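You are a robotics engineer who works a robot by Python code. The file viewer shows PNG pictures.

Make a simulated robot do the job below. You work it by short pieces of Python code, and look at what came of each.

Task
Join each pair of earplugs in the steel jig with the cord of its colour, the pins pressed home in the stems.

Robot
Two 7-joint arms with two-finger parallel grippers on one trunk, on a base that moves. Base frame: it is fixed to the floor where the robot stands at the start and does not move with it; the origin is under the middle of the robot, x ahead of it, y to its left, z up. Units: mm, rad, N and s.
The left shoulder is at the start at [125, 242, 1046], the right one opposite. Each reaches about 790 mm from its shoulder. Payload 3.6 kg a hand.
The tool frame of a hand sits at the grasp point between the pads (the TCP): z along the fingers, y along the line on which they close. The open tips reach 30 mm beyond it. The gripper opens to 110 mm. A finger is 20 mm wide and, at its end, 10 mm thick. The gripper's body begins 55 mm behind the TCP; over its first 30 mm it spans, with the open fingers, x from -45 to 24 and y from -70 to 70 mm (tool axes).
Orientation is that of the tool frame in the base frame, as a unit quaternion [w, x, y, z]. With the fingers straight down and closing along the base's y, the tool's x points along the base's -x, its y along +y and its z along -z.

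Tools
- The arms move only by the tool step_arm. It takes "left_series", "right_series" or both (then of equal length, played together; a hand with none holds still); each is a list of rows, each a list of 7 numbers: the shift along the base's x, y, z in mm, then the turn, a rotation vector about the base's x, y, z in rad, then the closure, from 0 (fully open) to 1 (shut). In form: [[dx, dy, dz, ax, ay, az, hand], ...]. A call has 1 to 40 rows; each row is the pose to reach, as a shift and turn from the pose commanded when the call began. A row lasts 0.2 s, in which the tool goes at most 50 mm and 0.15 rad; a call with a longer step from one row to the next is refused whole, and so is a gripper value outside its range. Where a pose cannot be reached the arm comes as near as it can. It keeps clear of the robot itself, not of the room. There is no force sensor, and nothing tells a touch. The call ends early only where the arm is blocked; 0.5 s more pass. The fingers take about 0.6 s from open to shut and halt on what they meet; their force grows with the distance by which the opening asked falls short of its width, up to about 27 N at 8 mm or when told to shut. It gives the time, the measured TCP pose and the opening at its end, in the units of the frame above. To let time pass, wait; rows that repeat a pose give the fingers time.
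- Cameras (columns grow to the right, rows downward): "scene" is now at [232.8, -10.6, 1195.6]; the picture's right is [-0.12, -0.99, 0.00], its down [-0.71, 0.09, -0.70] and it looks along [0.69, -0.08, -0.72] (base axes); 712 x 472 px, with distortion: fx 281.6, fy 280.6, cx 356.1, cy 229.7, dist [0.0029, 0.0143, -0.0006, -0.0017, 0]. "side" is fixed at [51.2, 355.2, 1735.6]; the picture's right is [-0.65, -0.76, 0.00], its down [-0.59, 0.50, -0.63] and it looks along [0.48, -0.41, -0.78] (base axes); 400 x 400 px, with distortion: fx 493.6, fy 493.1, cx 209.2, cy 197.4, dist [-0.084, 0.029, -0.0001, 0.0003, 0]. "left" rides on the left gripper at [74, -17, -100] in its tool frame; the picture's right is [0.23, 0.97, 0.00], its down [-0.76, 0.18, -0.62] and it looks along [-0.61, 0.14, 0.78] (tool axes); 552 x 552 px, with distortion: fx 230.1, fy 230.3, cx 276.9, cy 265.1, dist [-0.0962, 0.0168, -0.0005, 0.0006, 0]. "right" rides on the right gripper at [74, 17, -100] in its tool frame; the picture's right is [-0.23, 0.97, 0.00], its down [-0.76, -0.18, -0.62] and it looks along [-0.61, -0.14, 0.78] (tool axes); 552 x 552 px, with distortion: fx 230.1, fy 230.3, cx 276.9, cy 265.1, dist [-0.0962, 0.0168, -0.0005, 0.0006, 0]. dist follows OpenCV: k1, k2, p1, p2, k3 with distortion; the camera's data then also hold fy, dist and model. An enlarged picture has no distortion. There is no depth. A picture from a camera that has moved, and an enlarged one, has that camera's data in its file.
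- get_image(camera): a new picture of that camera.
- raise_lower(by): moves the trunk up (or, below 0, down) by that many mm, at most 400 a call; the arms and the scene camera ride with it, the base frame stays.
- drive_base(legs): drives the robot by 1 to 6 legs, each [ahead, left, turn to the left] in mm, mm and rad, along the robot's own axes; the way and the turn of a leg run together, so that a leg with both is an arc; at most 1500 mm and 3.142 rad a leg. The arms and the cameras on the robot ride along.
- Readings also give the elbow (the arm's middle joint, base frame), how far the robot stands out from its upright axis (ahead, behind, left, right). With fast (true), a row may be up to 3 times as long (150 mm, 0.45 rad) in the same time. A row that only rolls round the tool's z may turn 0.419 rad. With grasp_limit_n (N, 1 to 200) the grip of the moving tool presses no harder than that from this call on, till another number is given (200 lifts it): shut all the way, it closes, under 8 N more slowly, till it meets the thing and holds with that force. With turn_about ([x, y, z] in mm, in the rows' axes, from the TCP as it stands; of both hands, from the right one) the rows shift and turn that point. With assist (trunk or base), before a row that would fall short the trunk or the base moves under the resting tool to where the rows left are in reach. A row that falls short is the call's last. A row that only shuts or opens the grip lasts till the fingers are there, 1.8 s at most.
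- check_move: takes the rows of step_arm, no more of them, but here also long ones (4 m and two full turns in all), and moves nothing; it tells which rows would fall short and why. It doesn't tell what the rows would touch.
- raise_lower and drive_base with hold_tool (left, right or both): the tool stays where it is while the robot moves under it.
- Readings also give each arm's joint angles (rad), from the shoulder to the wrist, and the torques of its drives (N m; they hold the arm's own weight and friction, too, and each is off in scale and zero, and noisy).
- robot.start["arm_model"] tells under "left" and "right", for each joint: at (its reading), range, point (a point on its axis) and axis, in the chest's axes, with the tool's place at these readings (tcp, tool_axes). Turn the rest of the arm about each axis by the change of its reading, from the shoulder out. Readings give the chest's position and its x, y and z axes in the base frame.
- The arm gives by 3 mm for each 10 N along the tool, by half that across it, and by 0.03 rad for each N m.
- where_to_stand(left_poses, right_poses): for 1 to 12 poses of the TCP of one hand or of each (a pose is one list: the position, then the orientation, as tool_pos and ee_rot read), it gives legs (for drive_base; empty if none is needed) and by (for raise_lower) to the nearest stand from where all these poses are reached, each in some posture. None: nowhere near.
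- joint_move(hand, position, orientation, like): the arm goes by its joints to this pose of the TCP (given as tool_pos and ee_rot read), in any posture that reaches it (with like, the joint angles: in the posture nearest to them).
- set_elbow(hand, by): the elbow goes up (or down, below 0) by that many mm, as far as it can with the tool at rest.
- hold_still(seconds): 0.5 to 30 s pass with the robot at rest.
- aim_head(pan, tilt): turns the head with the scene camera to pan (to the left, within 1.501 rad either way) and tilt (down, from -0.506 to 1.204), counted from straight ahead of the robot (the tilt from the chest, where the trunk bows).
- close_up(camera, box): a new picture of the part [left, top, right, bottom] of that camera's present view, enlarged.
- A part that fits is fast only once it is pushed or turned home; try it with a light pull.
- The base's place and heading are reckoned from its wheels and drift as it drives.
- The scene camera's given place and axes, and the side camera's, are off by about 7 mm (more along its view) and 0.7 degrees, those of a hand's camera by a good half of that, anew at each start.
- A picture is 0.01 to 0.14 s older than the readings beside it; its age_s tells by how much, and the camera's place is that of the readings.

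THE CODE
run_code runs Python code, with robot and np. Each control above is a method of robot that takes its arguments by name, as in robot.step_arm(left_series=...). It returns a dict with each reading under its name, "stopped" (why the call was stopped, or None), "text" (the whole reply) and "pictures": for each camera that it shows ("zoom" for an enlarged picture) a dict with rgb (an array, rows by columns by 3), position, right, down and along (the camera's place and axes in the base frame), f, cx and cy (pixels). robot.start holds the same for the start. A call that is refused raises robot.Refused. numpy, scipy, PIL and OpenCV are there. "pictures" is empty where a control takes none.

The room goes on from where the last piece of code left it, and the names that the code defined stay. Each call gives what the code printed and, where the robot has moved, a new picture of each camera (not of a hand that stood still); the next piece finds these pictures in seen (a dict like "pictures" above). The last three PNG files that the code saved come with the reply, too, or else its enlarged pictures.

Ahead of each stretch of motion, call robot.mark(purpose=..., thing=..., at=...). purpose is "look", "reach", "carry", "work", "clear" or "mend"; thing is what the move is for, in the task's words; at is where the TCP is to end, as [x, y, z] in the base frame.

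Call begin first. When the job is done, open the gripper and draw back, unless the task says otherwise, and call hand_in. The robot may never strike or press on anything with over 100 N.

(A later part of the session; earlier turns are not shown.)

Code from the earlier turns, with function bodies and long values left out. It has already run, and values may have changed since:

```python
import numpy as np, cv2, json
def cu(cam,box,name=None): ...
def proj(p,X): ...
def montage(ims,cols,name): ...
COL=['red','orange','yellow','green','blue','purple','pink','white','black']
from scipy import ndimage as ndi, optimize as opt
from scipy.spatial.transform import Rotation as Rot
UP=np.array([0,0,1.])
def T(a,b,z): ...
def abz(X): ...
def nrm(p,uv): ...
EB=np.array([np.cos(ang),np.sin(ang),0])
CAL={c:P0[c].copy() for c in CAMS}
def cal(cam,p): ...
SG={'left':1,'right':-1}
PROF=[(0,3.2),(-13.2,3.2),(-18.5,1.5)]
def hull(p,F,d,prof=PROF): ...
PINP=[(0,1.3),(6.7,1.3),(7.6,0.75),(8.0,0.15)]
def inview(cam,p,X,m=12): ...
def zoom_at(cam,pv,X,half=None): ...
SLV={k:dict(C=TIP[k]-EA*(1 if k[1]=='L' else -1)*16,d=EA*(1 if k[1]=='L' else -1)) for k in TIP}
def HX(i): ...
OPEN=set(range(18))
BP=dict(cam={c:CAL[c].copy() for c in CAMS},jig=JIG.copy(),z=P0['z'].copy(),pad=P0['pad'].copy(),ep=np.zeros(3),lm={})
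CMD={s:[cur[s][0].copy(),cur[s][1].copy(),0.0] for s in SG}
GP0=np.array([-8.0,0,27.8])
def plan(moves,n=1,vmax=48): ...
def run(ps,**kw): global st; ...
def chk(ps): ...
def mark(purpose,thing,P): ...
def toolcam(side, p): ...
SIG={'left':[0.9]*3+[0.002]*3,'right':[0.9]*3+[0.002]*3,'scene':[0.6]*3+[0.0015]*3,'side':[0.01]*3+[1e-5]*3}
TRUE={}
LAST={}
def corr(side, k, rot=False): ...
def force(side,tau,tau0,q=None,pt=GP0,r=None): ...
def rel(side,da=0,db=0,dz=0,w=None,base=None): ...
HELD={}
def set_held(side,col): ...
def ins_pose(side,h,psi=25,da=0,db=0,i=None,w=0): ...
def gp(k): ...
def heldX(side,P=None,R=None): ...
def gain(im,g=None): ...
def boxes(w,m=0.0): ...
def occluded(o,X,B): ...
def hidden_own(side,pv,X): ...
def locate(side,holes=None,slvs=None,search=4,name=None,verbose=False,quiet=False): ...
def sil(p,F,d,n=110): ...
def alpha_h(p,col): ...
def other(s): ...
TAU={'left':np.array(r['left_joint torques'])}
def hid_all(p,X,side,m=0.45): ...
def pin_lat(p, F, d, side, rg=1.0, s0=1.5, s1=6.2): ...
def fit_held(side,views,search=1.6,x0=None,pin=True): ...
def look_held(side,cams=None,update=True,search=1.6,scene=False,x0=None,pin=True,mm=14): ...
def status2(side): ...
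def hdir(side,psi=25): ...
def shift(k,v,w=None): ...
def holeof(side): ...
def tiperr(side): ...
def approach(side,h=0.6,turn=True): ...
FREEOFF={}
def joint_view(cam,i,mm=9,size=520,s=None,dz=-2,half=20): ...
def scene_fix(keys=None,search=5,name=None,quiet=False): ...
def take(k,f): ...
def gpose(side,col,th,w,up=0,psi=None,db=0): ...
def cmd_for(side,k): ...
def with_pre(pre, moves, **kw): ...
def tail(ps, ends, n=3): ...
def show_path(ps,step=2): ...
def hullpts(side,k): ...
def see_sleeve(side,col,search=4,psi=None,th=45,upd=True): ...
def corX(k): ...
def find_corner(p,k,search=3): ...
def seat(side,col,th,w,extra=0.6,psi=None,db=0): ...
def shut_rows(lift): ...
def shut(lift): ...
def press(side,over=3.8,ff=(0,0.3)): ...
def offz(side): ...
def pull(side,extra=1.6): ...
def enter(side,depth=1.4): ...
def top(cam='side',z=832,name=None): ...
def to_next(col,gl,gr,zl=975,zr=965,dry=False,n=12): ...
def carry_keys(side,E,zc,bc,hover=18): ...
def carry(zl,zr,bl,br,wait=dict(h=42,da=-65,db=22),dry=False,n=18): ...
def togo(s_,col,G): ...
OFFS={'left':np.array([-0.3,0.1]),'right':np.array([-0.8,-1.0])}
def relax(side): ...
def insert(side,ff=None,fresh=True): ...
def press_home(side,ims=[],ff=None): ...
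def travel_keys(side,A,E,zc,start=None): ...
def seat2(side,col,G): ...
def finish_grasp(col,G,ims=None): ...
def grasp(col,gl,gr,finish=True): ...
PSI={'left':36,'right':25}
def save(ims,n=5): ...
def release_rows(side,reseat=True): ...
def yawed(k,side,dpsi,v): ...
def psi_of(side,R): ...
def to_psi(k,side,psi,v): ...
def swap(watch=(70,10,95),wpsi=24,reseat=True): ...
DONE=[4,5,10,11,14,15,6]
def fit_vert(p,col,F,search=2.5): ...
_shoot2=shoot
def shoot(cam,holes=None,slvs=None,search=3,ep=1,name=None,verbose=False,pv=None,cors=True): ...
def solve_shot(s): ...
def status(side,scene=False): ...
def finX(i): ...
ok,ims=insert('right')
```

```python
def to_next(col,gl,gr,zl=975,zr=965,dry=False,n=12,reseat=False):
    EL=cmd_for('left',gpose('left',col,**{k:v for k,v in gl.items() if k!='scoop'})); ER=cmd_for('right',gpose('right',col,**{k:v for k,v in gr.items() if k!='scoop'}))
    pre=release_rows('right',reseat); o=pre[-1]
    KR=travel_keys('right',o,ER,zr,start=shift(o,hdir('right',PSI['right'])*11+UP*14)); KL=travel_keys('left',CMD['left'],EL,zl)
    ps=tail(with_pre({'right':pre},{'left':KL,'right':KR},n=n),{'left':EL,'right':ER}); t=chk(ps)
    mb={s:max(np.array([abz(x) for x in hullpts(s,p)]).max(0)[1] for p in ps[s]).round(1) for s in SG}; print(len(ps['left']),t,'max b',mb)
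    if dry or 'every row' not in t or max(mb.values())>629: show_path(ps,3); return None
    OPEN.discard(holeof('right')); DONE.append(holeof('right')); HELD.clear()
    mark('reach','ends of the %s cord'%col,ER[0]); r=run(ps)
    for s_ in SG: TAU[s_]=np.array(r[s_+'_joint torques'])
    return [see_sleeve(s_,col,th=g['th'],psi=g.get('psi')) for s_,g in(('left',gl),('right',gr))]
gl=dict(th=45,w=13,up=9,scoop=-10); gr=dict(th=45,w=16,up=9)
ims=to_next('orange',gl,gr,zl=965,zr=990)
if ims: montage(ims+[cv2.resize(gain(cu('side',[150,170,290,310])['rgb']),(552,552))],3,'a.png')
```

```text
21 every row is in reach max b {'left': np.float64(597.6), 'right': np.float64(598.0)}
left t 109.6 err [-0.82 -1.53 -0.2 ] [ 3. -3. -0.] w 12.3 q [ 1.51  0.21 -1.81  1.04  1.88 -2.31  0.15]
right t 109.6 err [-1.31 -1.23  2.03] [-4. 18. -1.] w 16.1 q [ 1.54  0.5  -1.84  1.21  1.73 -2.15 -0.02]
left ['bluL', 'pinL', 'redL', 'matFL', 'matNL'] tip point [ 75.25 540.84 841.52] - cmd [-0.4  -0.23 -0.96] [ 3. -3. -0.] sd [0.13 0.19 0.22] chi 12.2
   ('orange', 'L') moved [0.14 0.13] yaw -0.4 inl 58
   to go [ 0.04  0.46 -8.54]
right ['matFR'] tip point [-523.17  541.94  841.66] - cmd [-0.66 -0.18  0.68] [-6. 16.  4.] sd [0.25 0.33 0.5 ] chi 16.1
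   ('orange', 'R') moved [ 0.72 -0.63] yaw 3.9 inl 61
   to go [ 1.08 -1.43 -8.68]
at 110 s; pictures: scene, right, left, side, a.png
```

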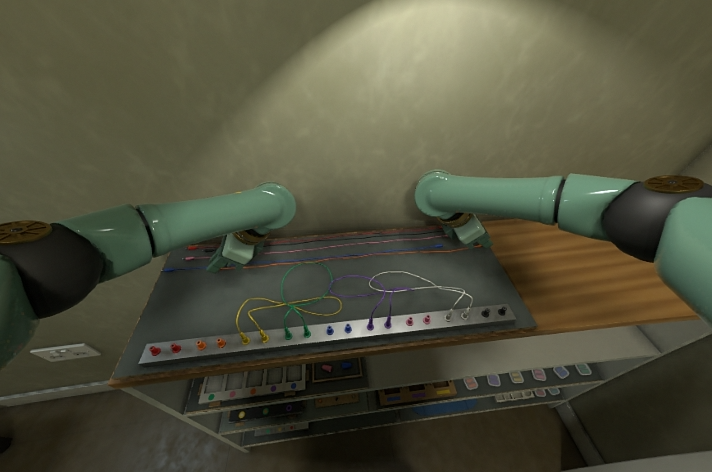

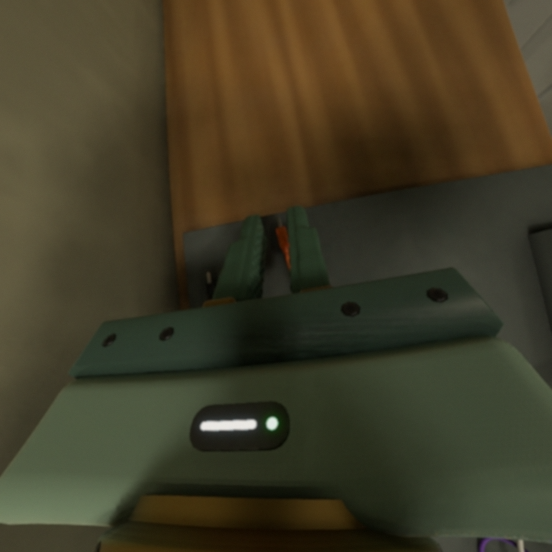

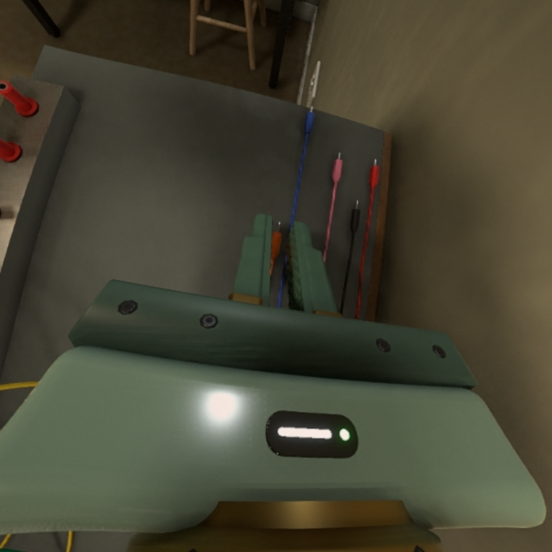

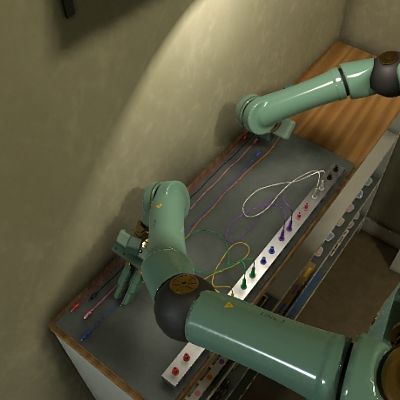

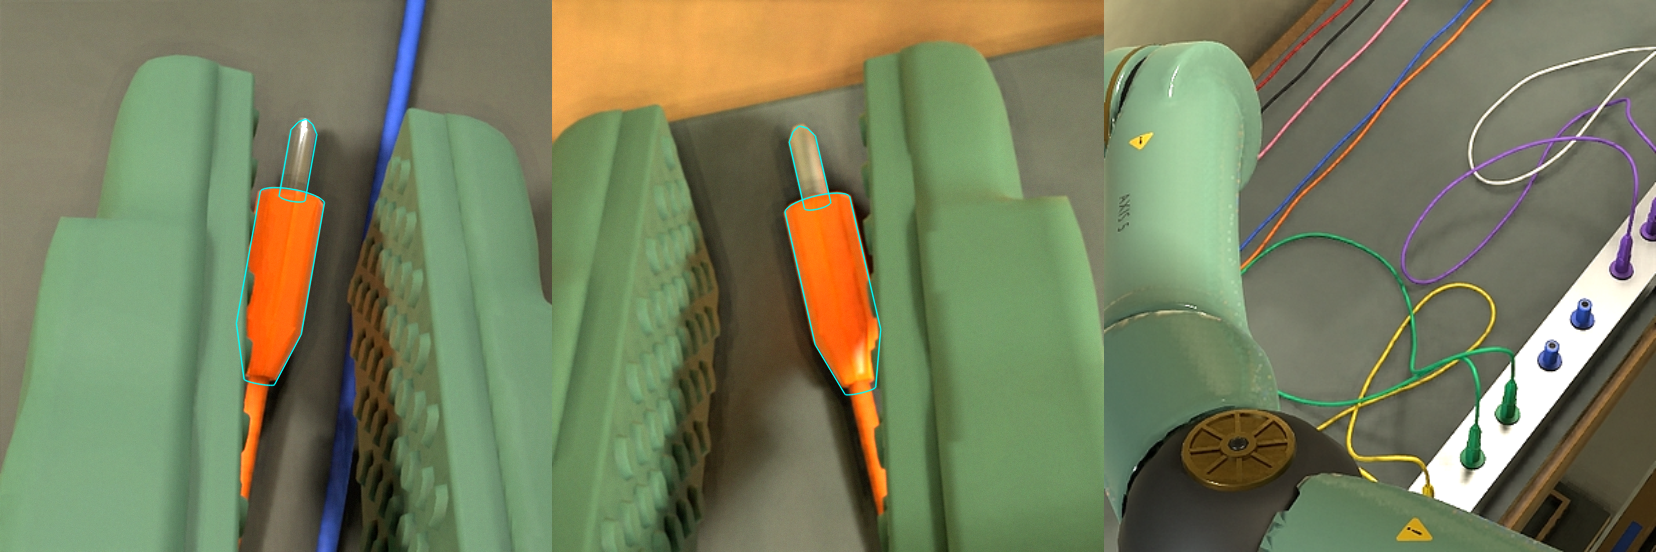

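```python
gl['scoop']=-12
def grasp(col,gl,gr,finish=True):
    G={'left':gl,'right':gr}
    r=run({s_:seat2(s_,col,G[s_]) for s_ in SG})
    for s_ in SG:
        print(s_,'force',force(s_,r[s_+'_joint torques'],TAU[s_])[0]); sc=G[s_].get('scoop',0)
        if sc: v=SLV[col,s_[0].upper()]; yv=CMD[s_][1][:,1]*np.sign(CMD[s_][1][:,1]@EB); yv=yv*[1,1,0]; v['C']=v['C']+yv*np.sign(sc)*max(0,abs(sc)-(G[s_]['w']-6.5)/2)
    ims=[see_sleeve(s_,col,th=G[s_]['th'],psi=G[s_].get('psi'),search=4 if G[s_].get('scoop') else 3) for s_ in SG]
    return finish_grasp(col,G,ims) if finish else (None,ims)
ok,ims=grasp('orange',gl,gr,finish=False); montage(ims,2,'a.png')
```

```text
left t 111.0 err [ 0.64 -0.7   0.61] [-0. -3.  3.] w 12.5 q [ 1.5   0.24 -1.83  1.1   1.88 -2.31  0.21]
right t 111.0 err [-0.89 -1.29  3.39] [-5.  6.  1.] w 16.3 q [ 1.51  0.51 -1.85  1.25  1.66 -2.12 -0.04]
left force [ 0.56 -1.63  5.18]
right force [-0.08  1.75  2.91]
left ['bluL', 'pinL', 'redL', 'matFL', 'matNL'] tip point [ 75.76 529.43 833.05] - cmd [ 0.03 -0.1   0.04] [ 0. -3.  5.] sd [0.12 0.19 0.21] chi 18.0
   ('orange', 'L') moved [-0.48 -1.04] yaw 7.7 inl 82
   to go [-0.92  2.24 -0.07]
right ['matFR'] tip point [-521.94  539.12  832.4 ] - cmd [-0.52 -1.57  1.8 ] [-8. 10.  0.] sd [0.25 0.35 0.48] chi 5.4
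   ('orange', 'R') moved [ 0.28 -0.12] yaw 0.4 inl 82
   to go [0.14 1.26 0.58]
at 111 s; pictures: scene, right, left, side, a.png
```

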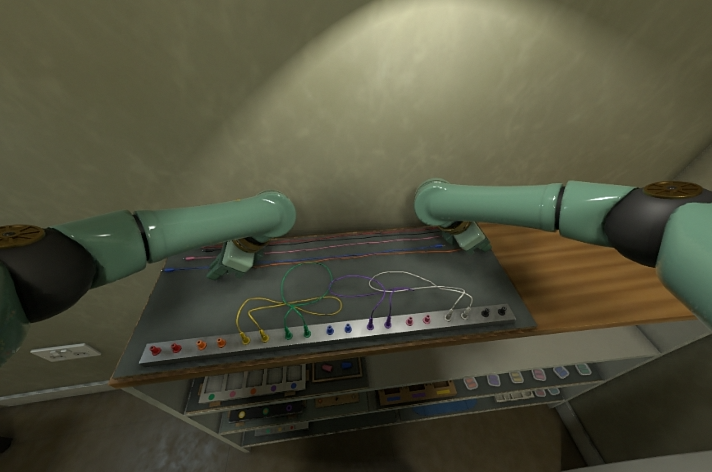

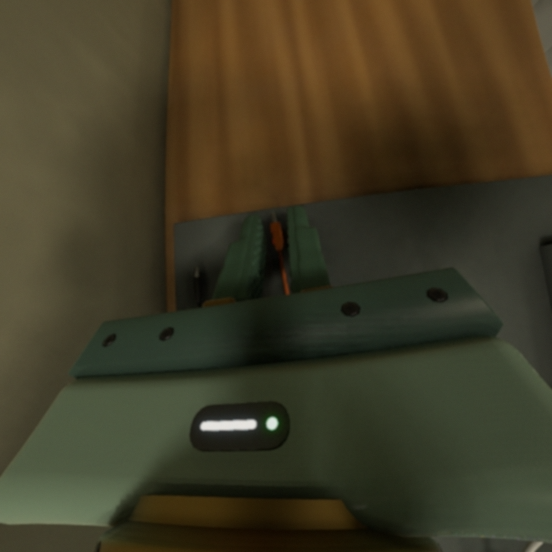

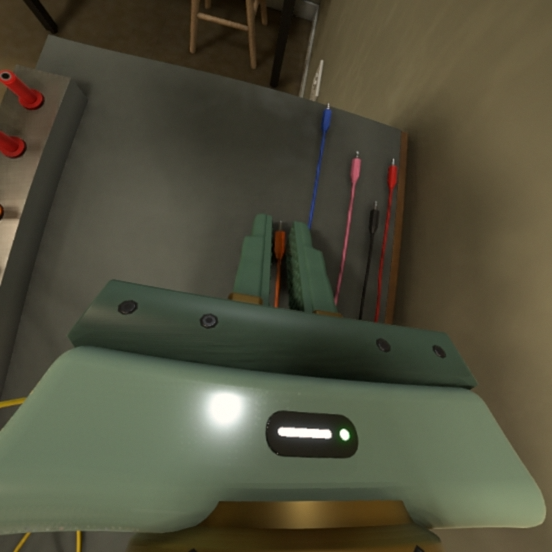

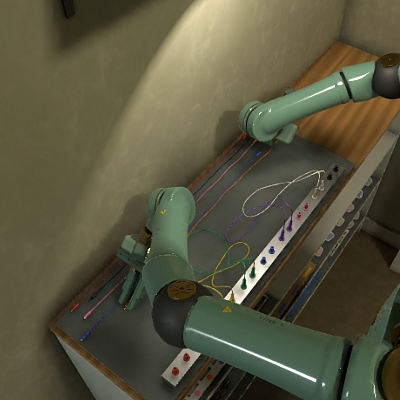

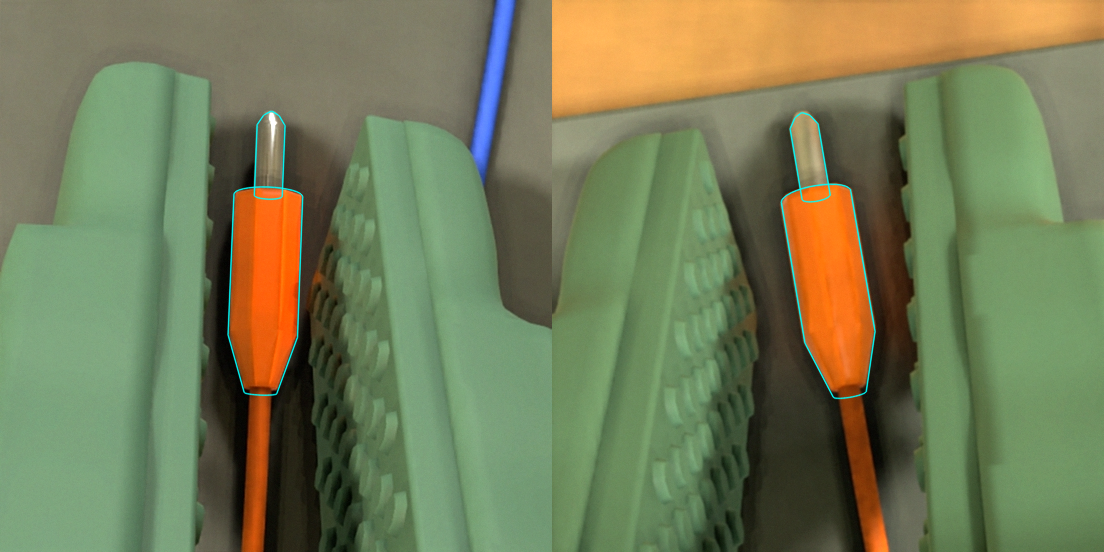

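```python
def close_on(col,G,touch=('left','right')):
    for s_ in SG:
        if s_ in touch: P,R=TRUE[s_]; TRUE[s_]=(P+UP*togo(s_,col,G)[2],R)
        set_held(s_,col)
    r=run({s_:[rel(s_,w=0)] for s_ in SG}); return all(4.0<r[s_+'_width']<6.5 for s_ in SG)
def own_view(side):
    pz=cu(side,[240,200,316,276] if side=='left' else [238,198,314,274]); p=toolcam(side,pz); im=gain(pz['rgb'])
    for prof in (PROF,PINP):
        for q in sil_dots(hull(p,HELD[side]['F'],HELD[side]['d'],prof)): cv2.circle(im,tuple(np.int32(q*16)),14,(0,255,255),-1,cv2.LINE_AA,4)
    return im
def sil_dots(q,step=9):
    e=np.roll(q,-1,0)-q; L=np.linalg.norm(e,axis=1); cs=np.r_[0,np.cumsum(L)]; t=np.arange(0,cs[-1],step); k=np.minimum(np.searchsorted(cs,t,'right')-1,len(q)-1); return q[k]+e[k]*((t-cs[k])/L[k])[:,None]
def carry(zl,zr,bl,br,wait=dict(h=85,da=-65,db=10),dry=False,n=18,wpsi=24):
    EL=cmd_for('left',ins_pose('left',4,psi=PSI['left'])); ER=cmd_for('right',ins_pose('right',psi=wpsi,**wait))
    ps=tail(plan({'left':carry_keys('left',EL,zl,bl),'right':carry_keys('right',ER,zr,br,0)},n=n,vmax=44),{'left':EL,'right':ER}); t=chk(ps)
    mb={s:max(np.array([abz(x) for x in hullpts(s,p)]).max(0)[1] for p in ps[s]).round(1) for s in SG}
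    span=max(np.linalg.norm(gp(a)-gp(b)) for a,b in zip(ps['left'],ps['right']))-np.linalg.norm(gp(CMD['left'])-gp(CMD['right']))
    print(len(ps['left']),t,'max b',mb,'span grows by',round(span,1))
    if dry or 'every row' not in t or max(mb.values())>629 or span>1.5: show_path(ps,3); return None
    mark('carry','%s cord'%HELD['left']['col'],EL[0]); r=run(ps); TAU['left']=np.array(r['left_joint torques'])
    locate('left',slvs=[]);locate('right',slvs=[]); return look_held('left')+[own_view('right')]
PSI={'left':25,'right':36}
if close_on('orange',{'left':gl,'right':gr}):
    ims=[own_view(s_) for s_ in SG]
    ims+=carry(950,990,510,520) or []
    save(ims)
```

```text
left held F [-2.13  0.   33.55] theta 44.9
right held F [-1.55  0.   34.21] theta 45.3
left t 112.0 err [ 0.15 -0.8   0.51] [ 3. -1. -1.] w 5.3 q [ 1.5   0.24 -1.83  1.11  1.88 -2.31  0.2 ]
right t 112.0 err [-0.5  -1.21  3.29] [-7.  6. -3.] w 4.9 q [ 1.51  0.51 -1.85  1.25  1.66 -2.12 -0.04]
22 every row is in reach max b {'left': np.float64(585.2), 'right': np.float64(594.4)} span grows by -0.0
left t 116.7 err [ 0.04  0.78 -1.88] [ 1.  3. -0.] w 5.3 q [ 0.95  1.44 -1.29  2.2   1.83 -0.62 -0.5 ]
right t 116.7 err [-0.84 -0.21  1.35] [ 1. 11. -4.] w 4.9 q [ 1.37  0.28 -1.45  2.06  1.19 -1.3   1.03]
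left [0, 1, 's4', 's6'] tip point [ 59.08 365.75 881.85] - cmd [ 0.29  0.62 -1.83] [2. 4. 2.] sd [0.17 0.21 0.13] chi 5.4
right [2, 3, 's5', 's4'] tip point [-38.89 375.67 964.9 ] - cmd [-0.61 -0.46  0.84] [ 3. 10. -5.] sd [0.41 0.25 0.36] chi 9.5
left in hand: along -0.27 out 0.42 y 0.01 pitch 0.009 yaw -0.001 pts [6, 64] pin [(np.float64(-0.09), 1, 0.15), (np.float64(-0.02), 2, 0.36)]
   tip - hole [1.37 0.18 2.94] lean (a,b) [ 12. -10.] theta 44.4
at 118 s; pictures: scene, right, left, side, a.png
```

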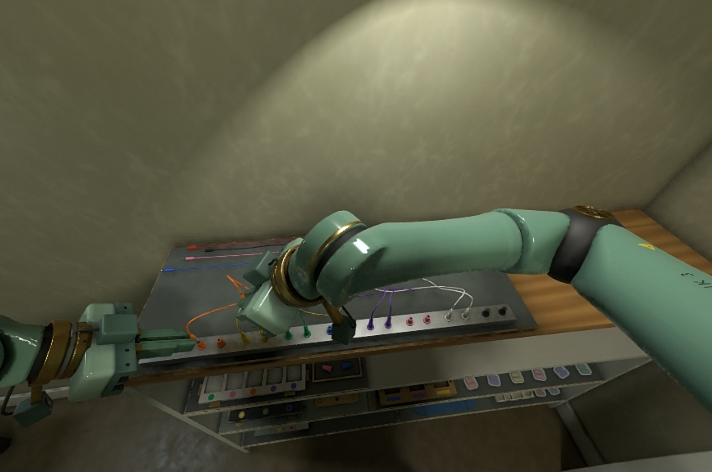

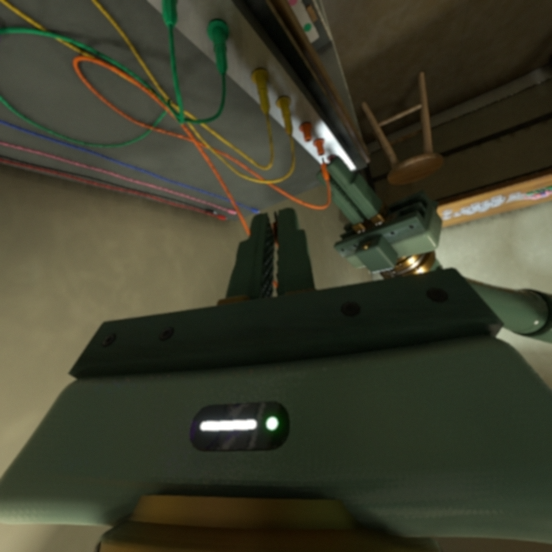

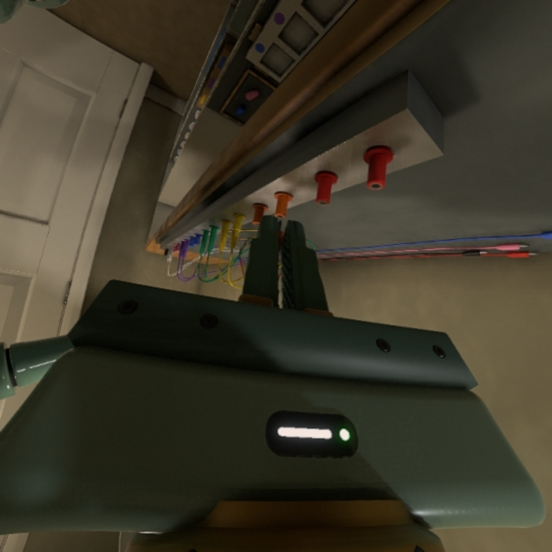

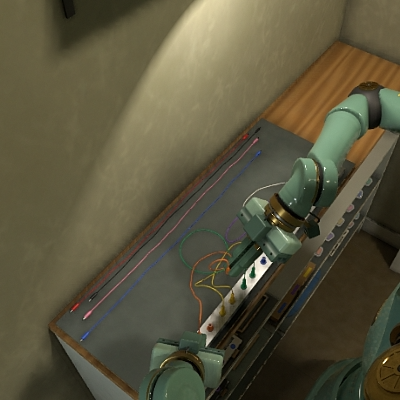

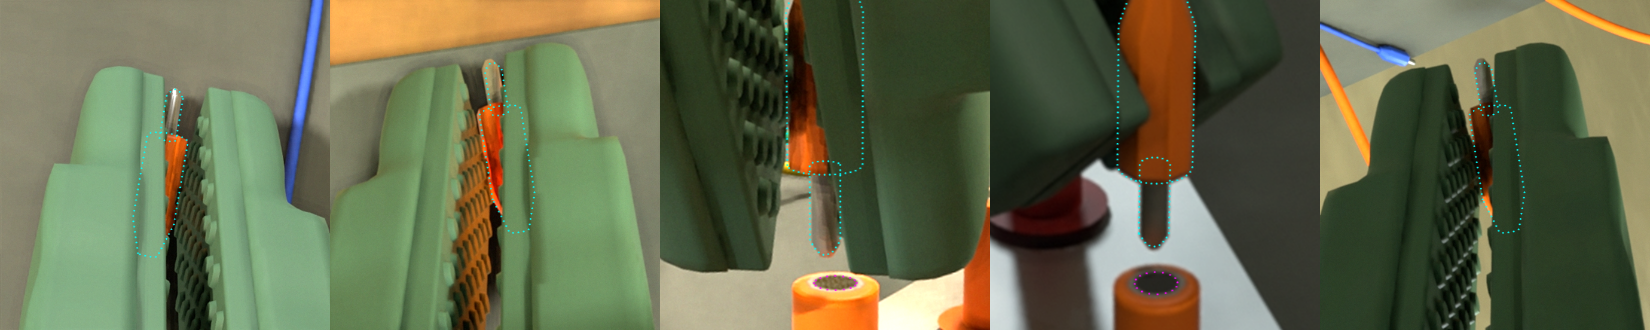

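```python
ROSE={}
def pull(side,extra=3.0):
    z0=tiperr(side)[2]; z=offz(side)[2]-FREEOFF[side]+extra
    mark('work','light pull on the %s pin of the %s cord'%(side,HELD[side]['col']),CMD[side][0]+UP*z)
    r=run({side:[rel(side,0,0,z*t) for t in(0.45,0.8,1)]}); F=force(side,r[side+'_joint torques'],TAU[side])[0]; ims=status2(side)
    dz=tiperr(side)[2]-z0; ROSE[side]=dz; print('   pull force',F,'rose by',round(dz,2)); return dz<0.6,ims
def left_and_swap(**kw):
    ok,ims=insert('left'); print(ok)
    if ok:
        i=holeof('left'); im2=swap(reseat=ROSE['left']>0.25,**kw)
        if im2: DONE.append(i); ims=ims[-2:]+im2+[joint_view('left',i,5,400,dz=0)]
    save(ims)
left_and_swap()
```

```text
left t 119.0 err [-1.52  0.19  0.04] [ 0. -2.  0.] w 5.3 q [ 0.94  1.44 -1.3   2.19  1.85 -0.58 -0.56]
   force [-0.54  0.18  1.01]
left [0, 1, 's4', 's6'] tip point [ 57.99 365.51 878.16] - cmd [-0.09  0.31 -0.28] [-0. -3.  1.] sd [0.17 0.22 0.12] chi 8.7
right [3, 's5', 's4'] tip point [-38.88 375.64 964.88] - cmd [-0.6  -0.5   0.82] [ 2. 10. -5.] sd [0.44 0.25 0.37] chi 9.0
left in hand: along 0.00 out 0.14 y -0.00 pitch 0.000 yaw -0.001 pts [6, 64] pin [(np.float64(-0.1), 1, 0.15), (np.float64(-0.03), 2, 0.33)]
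   tip - hole [ 0.11  0.06 -0.76] lean (a,b) [-7.  1.] theta 44.4
left t 120.3 err [-0.65  0.32  3.28] [-6. -8.  1.] w 5.3 q [ 0.92  1.43 -1.31  2.17  1.84 -0.55 -0.59]
   force [ 0.42  0.44 10.2 ]
left [0, 1, 's4', 's6'] tip point [ 57.83 365.54 870.29] - cmd [-0.14  0.2   3.79] [-6. -8.  1.] sd [0.18 0.22 0.11] chi 3.2
   tip - hole [-0.14  0.19 -8.63]
   deflection 4.37
left t 121.2 err [-0.96  1.28 -1.69] [4. 4. 1.] w 5.3 q [ 0.93  1.43 -1.3   2.18  1.83 -0.58 -0.56]
left [0, 1, 's4', 's6'] tip point [ 57.77 365.61 870.67] - cmd [-0.2   0.27 -3.2 ] [ 4.  2. -0.] sd [0.18 0.22 0.11] chi 3.3
   tip - hole [-0.04  0.1  -8.24]
   pull force [-1.97 -0.36 -5.82] rose by 0.39
True
left t 124.6 err [-0.75 -0.61 -1.42] [-3. -3.  4.] w 12.1 q [ 1.04  1.64 -1.14  2.12  2.39 -0.89 -0.78]
right t 124.6 err [-1.03 -3.61  2.84] [-5.  9. -2.] w 4.9 q [ 1.19  0.02 -1.59  1.84  0.82 -1.4   1.34]
right [1, 3, 's4'] tip point [ 26.24 363.68 883.43] - cmd [-0.97 -2.56  1.17] [-6. 10. -4.] sd [0.27 0.27 0.16] chi 1.7
left [0, 1, 3] tip point [128.46 375.18 965.97] - cmd [ 0.49 -0.16 -0.63] [-2. -3.  8.] sd [0.23 0.23 0.31] chi 7.8
right in hand: along 0.52 out -0.07 y -0.08 pitch -0.012 yaw -0.003 pts [6, 72] pin [(np.float64(-0.02), 1, 0.19), (np.float64(-0.03), 2, 0.4)]
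   tip - hole [-0.02 -1.14  2.86] lean (a,b) [ 9. 18.] theta 46.0
at 125 s; pictures: scene, right, left, side, a.png
```

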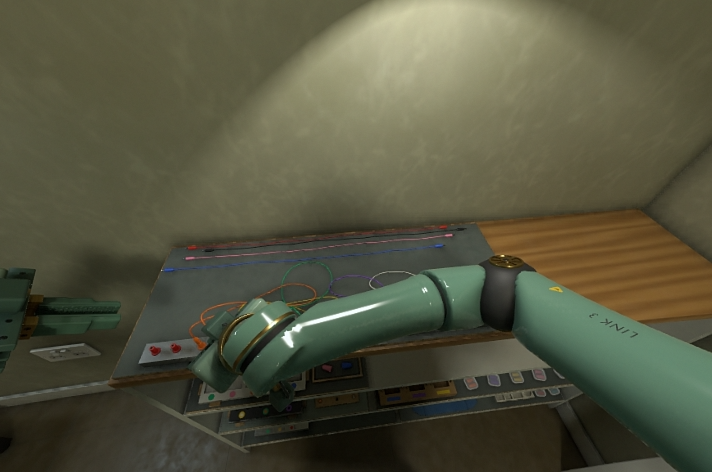

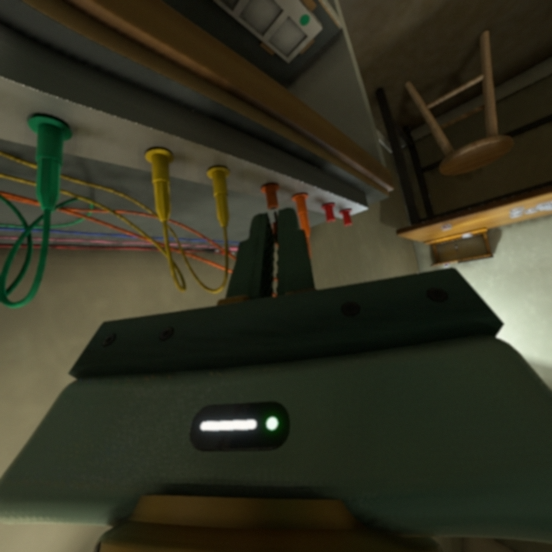

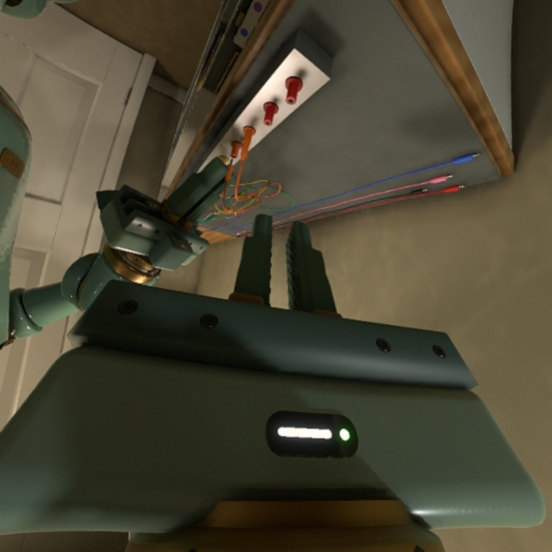

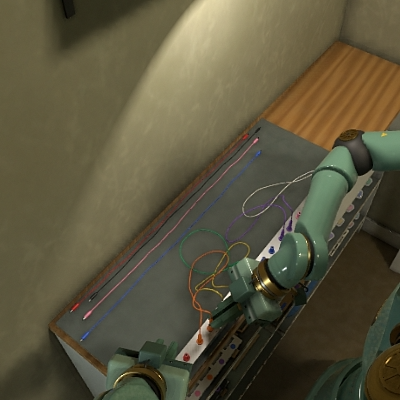

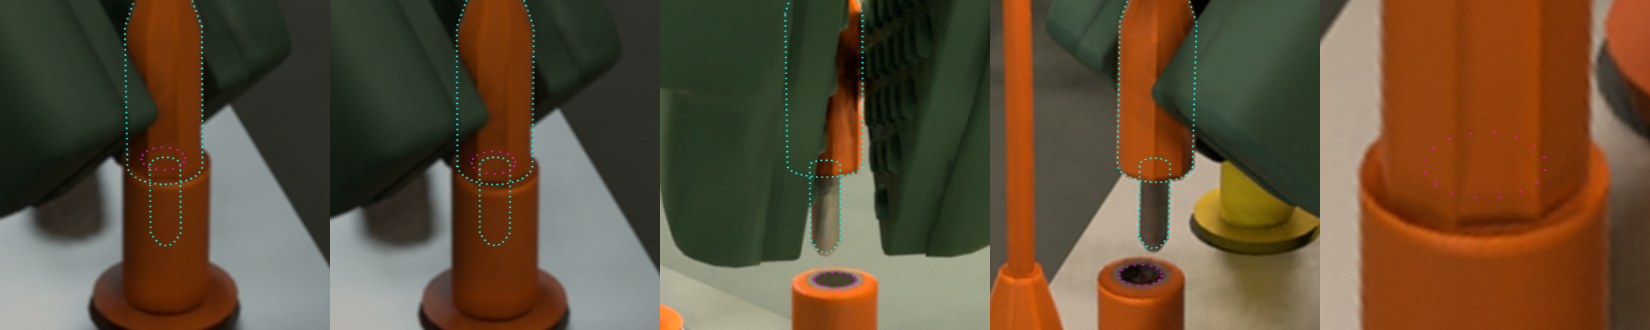

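```python
def press_home(side,ims=[],ff=None):
    FREEOFF[side]=offz(side)[2]-0.3
    press(side,ff=ff or ((0,0.2) if side=='left' else (0,0.6))); ims=ims+status2(side); e=tiperr(side); dfl=offz(side)[2]-FREEOFF[side]; print('   deflection',round(dfl,2))
    if e[2]>-8.45 or dfl<3.0: print('HALT at press'); return False,ims
    ok,im2=pull(side,2.3 if side=='left' else 2.8); return ok,ims+im2[1:]
ok,ims=insert('right'); print(ok)
save(ims[-4:]+[joint_view('left',3,5,400,dz=0)])
```

```text
right t 125.6 err [-0.82 -2.48  1.76] [-8. 15. -3.] w 4.9 q [ 1.19  0.02 -1.59  1.82  0.83 -1.38  1.33]
   force [1.41 2.   0.95]
right [0, 's6'] tip point [ 26.57 364.83 878.98] - cmd [-0.67 -1.63  1.88] [-9. 15. -5.] sd [0.19 0.2  0.12] chi 0.6
left [0, 1, 's2'] tip point [128.38 375.24 965.79] - cmd [ 0.41 -0.1  -0.81] [-2. -2.  7.] sd [0.31 0.24 0.33] chi 6.6
right in hand: along -0.24 out 0.47 y 0.02 pitch 0.002 yaw 0.001 pts [6, 73] pin [(np.float64(0.0), 1, 0.19), (np.float64(-0.03), 2, 0.32)]
   tip - hole [-0.14 -0.59 -1.37] lean (a,b) [4. 1.] theta 45.9
right t 127.0 err [-0.1  -2.46  5.6 ] [-11.  20.  -2.] w 4.9 q [ 1.17  0.02 -1.6   1.81  0.8  -1.36  1.32]
   force [-0.88  0.44  8.42]
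right ['s6', 's4'] tip point [ 27.04 365.98 871.64] - cmd [-0.34 -1.67  5.88] [-12.  19.  -5.] sd [0.18 0.46 0.21] chi 1.3
   tip - hole [ 0.41  0.61 -8.7 ]
   deflection 4.3
right t 127.9 err [-1.7  -1.68 -1.1 ] [-0.  7.  2.] w 4.9 q [ 1.2   0.02 -1.61  1.81  0.84 -1.36  1.33]
right [1, 's6', 's4'] tip point [ 26.65 365.87 872.47] - cmd [-0.73 -1.79 -0.39] [ 0.  9. -1.] sd [0.18 0.18 0.1 ] chi 1.5
   tip - hole [-0.16  0.28 -7.86]
   pull force [ 0.5  -2.97 -4.83] rose by 0.84
False
at 128 s; pictures: scene, right, side, a.png
```

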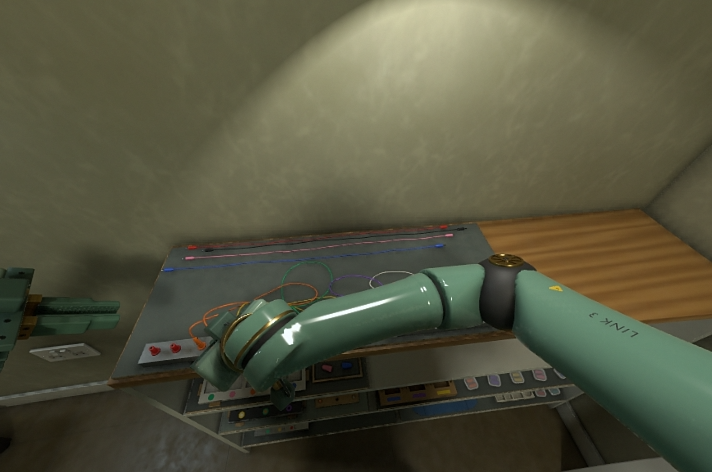

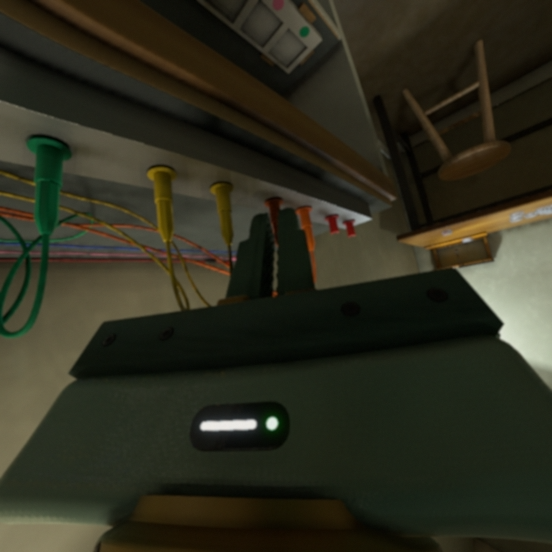

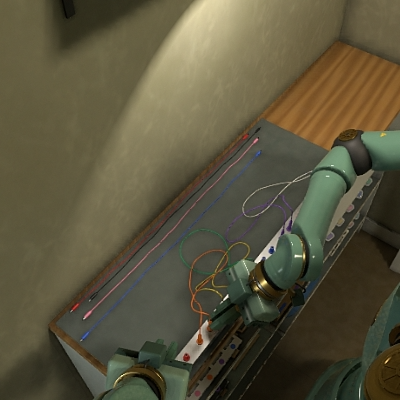

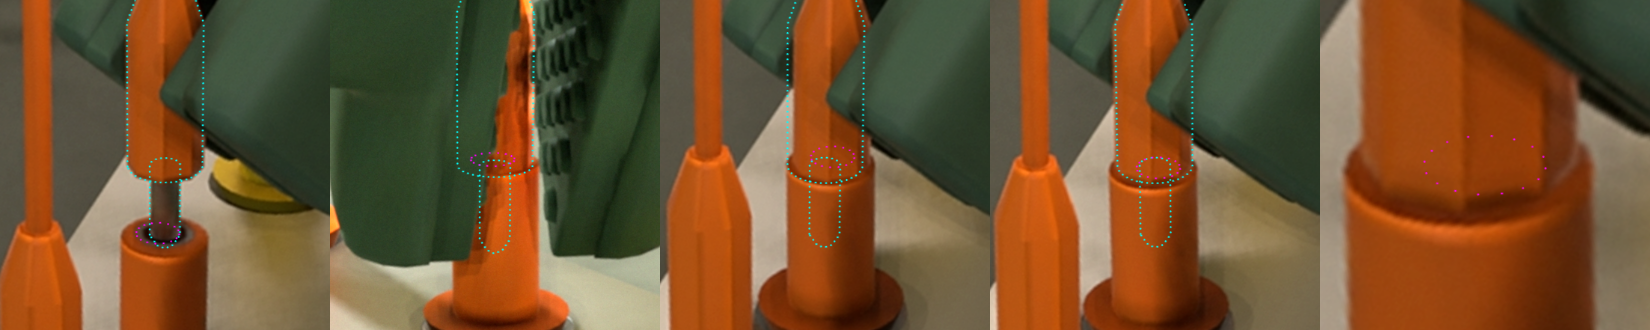

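```python
import inspect
side='right'
e=tiperr(side); dfl=offz(side)[2]-FREEOFF[side]; print(e,dfl)
z=-(dfl)*-1  # dfl<0 when pulled
dz=-(4.0-dfl)-(8.8+e[2])
print('dz',dz)
mark('work','press the right pin of the orange cord home again',CMD[side][0]+UP*dz)
r=run({side:[rel(side,0,0,dz*t) for t in (0.35,0.7,0.9,1)]}); print(force(side,r['right_joint torques'],TAU[side])[0])
ims=status2(side); print(offz(side)[2]-FREEOFF[side])
save(ims+[joint_view('left',3,5,400,dz=0),joint_view('left',2,5,400,dz=0)])
```

```text
[-0.16  0.28 -7.86] -1.9676073384388928
dz -6.903400805637035
right t 129.0 err [-0.57 -1.23  5.7 ] [-10.  21.  -1.] w 4.9 q [ 1.19  0.02 -1.61  1.81  0.81 -1.35  1.33]
[ 1.8  -0.52  8.09]
right [1, 's6', 's4'] tip point [ 26.55 365.83 871.98] - cmd [-0.83 -1.82  6.02] [-11.  21.  -2.] sd [0.18 0.18 0.1 ] chi 1.9
   tip - hole [-0.04  0.45 -8.37]
4.4425972447472075
at 129 s; pictures: scene, side, a.png
```

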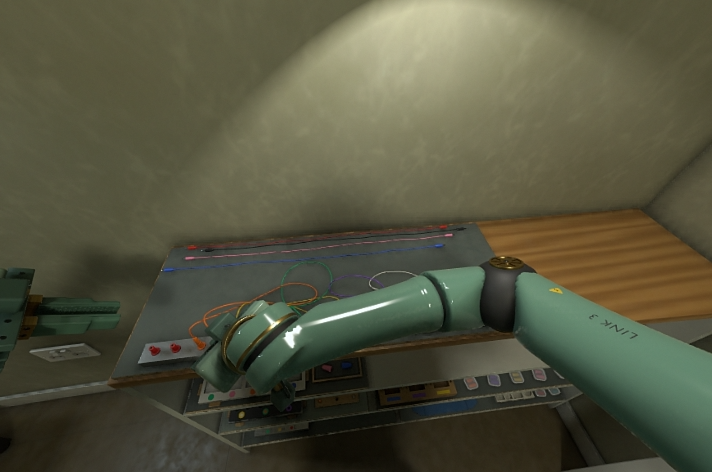

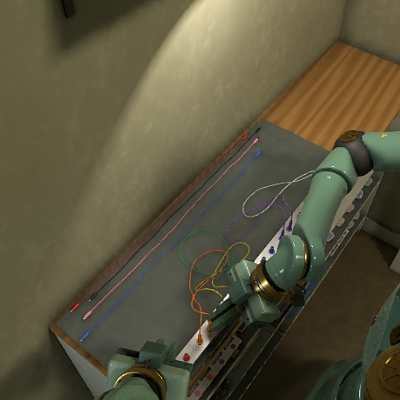

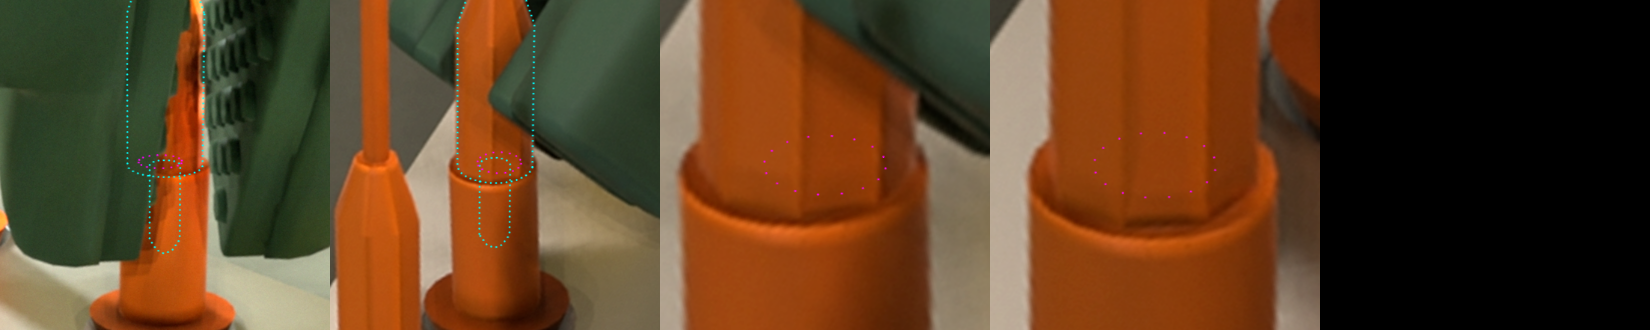

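```python
s=LAST['left']
ims=[joint_view('left',i,5,440,dz=0,half=20) for i in (2,3,4,5)]
montage(ims,4,'a.png')
```

```text
at 129 s; pictures: a.png
```

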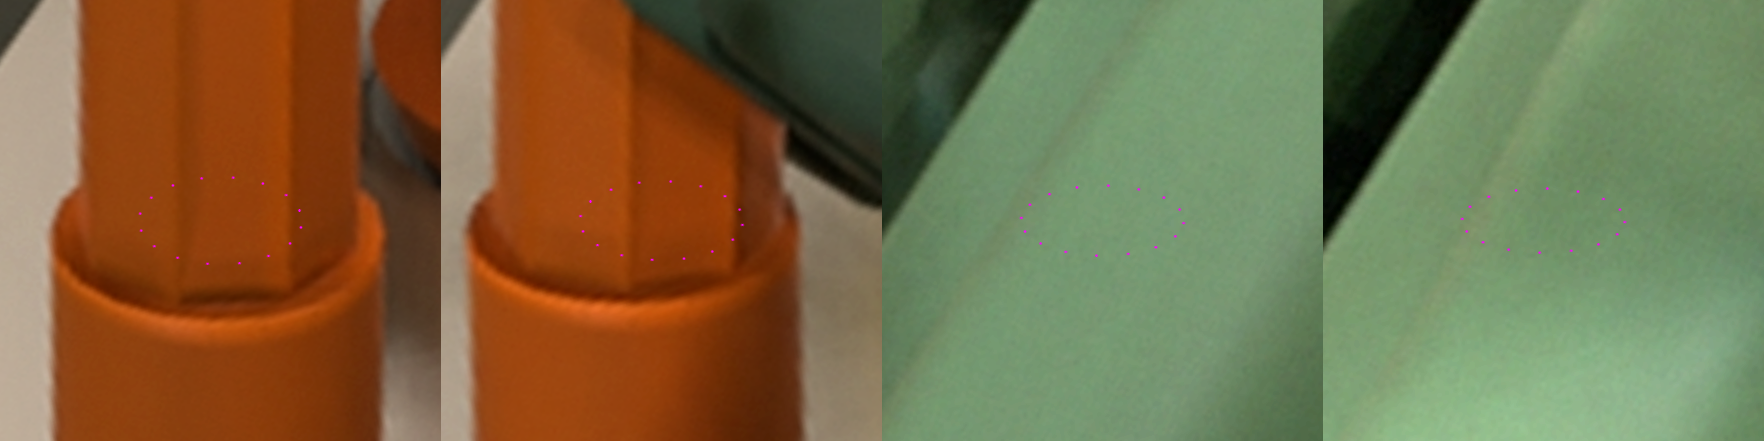

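```python
print({k:v for k,v in SLV.items() if k[0] in('blue','pink','black','red')})
gl=dict(th=45,w=16,up=9); gr=dict(th=45,w=16,up=9)
to_next('blue',gl,gr,zl=975,zr=990,reseat=False,dry=True)
```

```text
{('black', 'L'): {'C': array([561.4 , 232.52, 833.06]), 'd': array([-0.21,  0.98,  0.  ])}, ('black', 'R'): {'C': array([ 689.79, -353.47,  833.06]), 'd': array([ 0.22, -0.98,  0.  ])}, ('blue', 'L'): {'C': array([499.89, 291.62, 833.06]), 'd': array([-0.22,  0.98,  0.  ])}, ('blue', 'R'): {'C': array([ 628.31, -294.76,  833.06]), 'd': array([ 0.22, -0.98,  0.  ])}, ('pink', 'L'): {'C': array([534.83, 263.88, 833.06]), 'd': array([-0.22,  0.98,  0.  ])}, ('pink', 'R'): {'C': array([ 665.46, -322.21,  833.06]), 'd': array([ 0.23, -0.97,  0.  ])}, ('red', 'L'): {'C': array([564.69, 274.03, 833.06]), 'd': array([-0.21,  0.98,  0.  ])}, ('red', 'R'): {'C': array([ 693.06, -312.37,  833.06]), 'd': array([ 0.22, -0.98,  0.  ])}}
22 every row is in reach max b {'left': np.float64(607.0), 'right': np.float64(607.8)}
0 (array([128., 375., 967.]), 'maxb', np.float64(407.0)) (array([ 27., 368., 871.]), 'maxb', np.float64(387.0))
3 (array([132., 389., 967.]), 'maxb', np.float64(424.0)) (array([ 13., 356., 922.]), 'maxb', np.float64(376.0))
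6 (array([141., 423., 966.]), 'maxb', np.float64(466.0)) (array([-39., 364., 979.]), 'maxb', np.float64(395.0))
9 (array([151., 457., 966.]), 'maxb', np.float64(507.0)) (array([-162.,  420.,  989.]), 'maxb', np.float64(464.0))
12 (array([161., 491., 961.]), 'maxb', np.float64(546.0)) (array([-285.,  476.,  983.]), 'maxb', np.float64(529.0))
15 (array([170., 526., 916.]), 'maxb', np.float64(582.0)) (array([-392.,  530.,  948.]), 'maxb', np.float64(586.0))
18 (array([177., 551., 867.]), 'maxb', np.float64(607.0)) (array([-421.,  552.,  866.]), 'maxb', np.float64(608.0))
21 (array([177., 551., 842.]), 'maxb', np.float64(607.0)) (array([-421.,  552.,  841.]), 'maxb', np.float64(608.0))
at 129 s; pictures: scene, side
```

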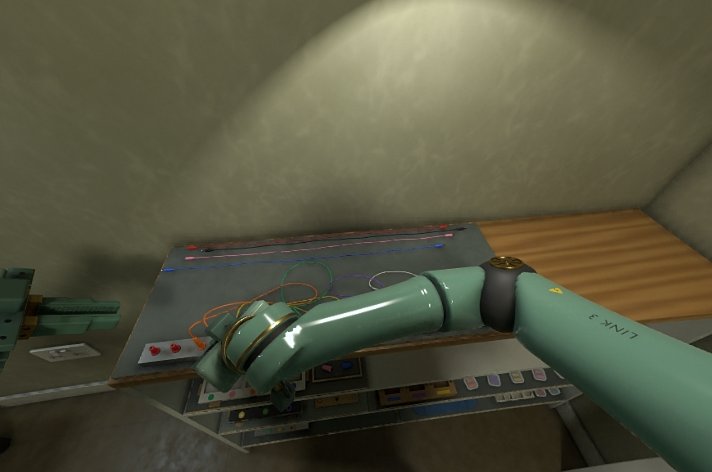

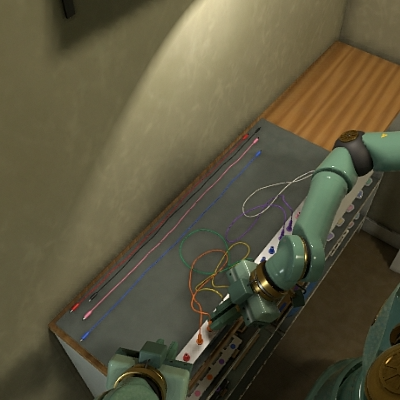

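```python
out=scene_fix([('blue','L'),('blue','R'),('pink','L'),('pink','R')],name='a.png')
```

```text
scene [0, 1, 'redL', 'matFL', 'matFR', 'matNL'] [-0.08  0.1  -0.11] chi 4.4
('blue', 'L') moved [-0.05  0.03] yaw -0.9 inl 82
('blue', 'R') moved [ 0.14 -0.08] yaw 0.0 inl 82
('pink', 'L') moved [-0.14 -0.09] yaw -0.9 inl 82
('pink', 'R') moved [ 0.35 -0.36] yaw -0.2 inl 81
at 129 s; pictures: a.png
```

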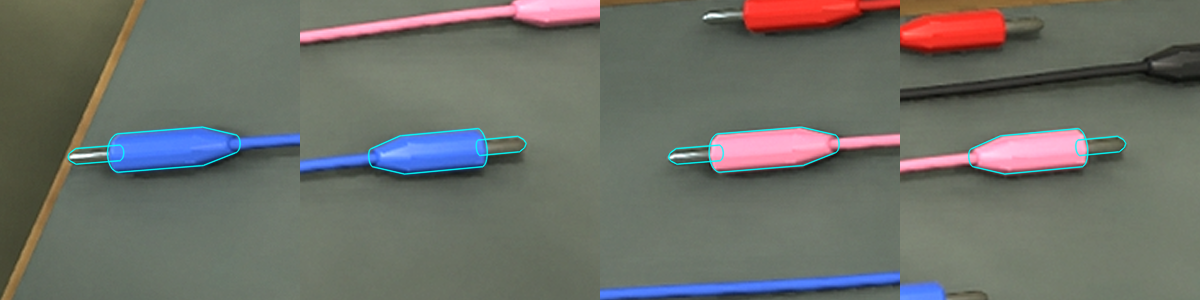

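```python
ims=to_next('blue',gl,gr,zl=975,zr=990,reseat=False)
save(ims)
```

```text
22 every row is in reach max b {'left': np.float64(607.0), 'right': np.float64(607.8)}
left t 133.8 err [ 0.47  0.59 -2.1 ] [-2.  1.  2.] w 15.3 q [ 1.39  0.45 -1.56  1.11  1.6  -2.31 -0.04]
right t 133.8 err [-0.39 -1.65  1.83] [-6. 12.  1.] w 16.0 q [ 1.47  0.24 -1.72  1.03  1.82 -2.36  0.14]
left ['redL', 'matFL'] tip point [177.83 551.57 841.32] - cmd [ 0.36  1.02 -1.16] [-2. -1. -0.] sd [0.15 0.25 0.43] chi 13.3
   ('blue', 'L') moved [-0.29  0.08] yaw 0.1 inl 66
   to go [-1.15 -0.84 -8.34]
right ['pinR', 'redR', 'matFR'] tip point [-420.03  550.36  842.55] - cmd [ 0.7  -1.38  1.56] [-7. 11.  1.] sd [0.19 0.2  0.35] chi 16.1
   ('blue', 'R') moved [ 0.22 -0.08] yaw -0.4 inl 81
   to go [-0.78  0.41 -9.56]
at 134 s; pictures: scene, right, left, side, a.png
```

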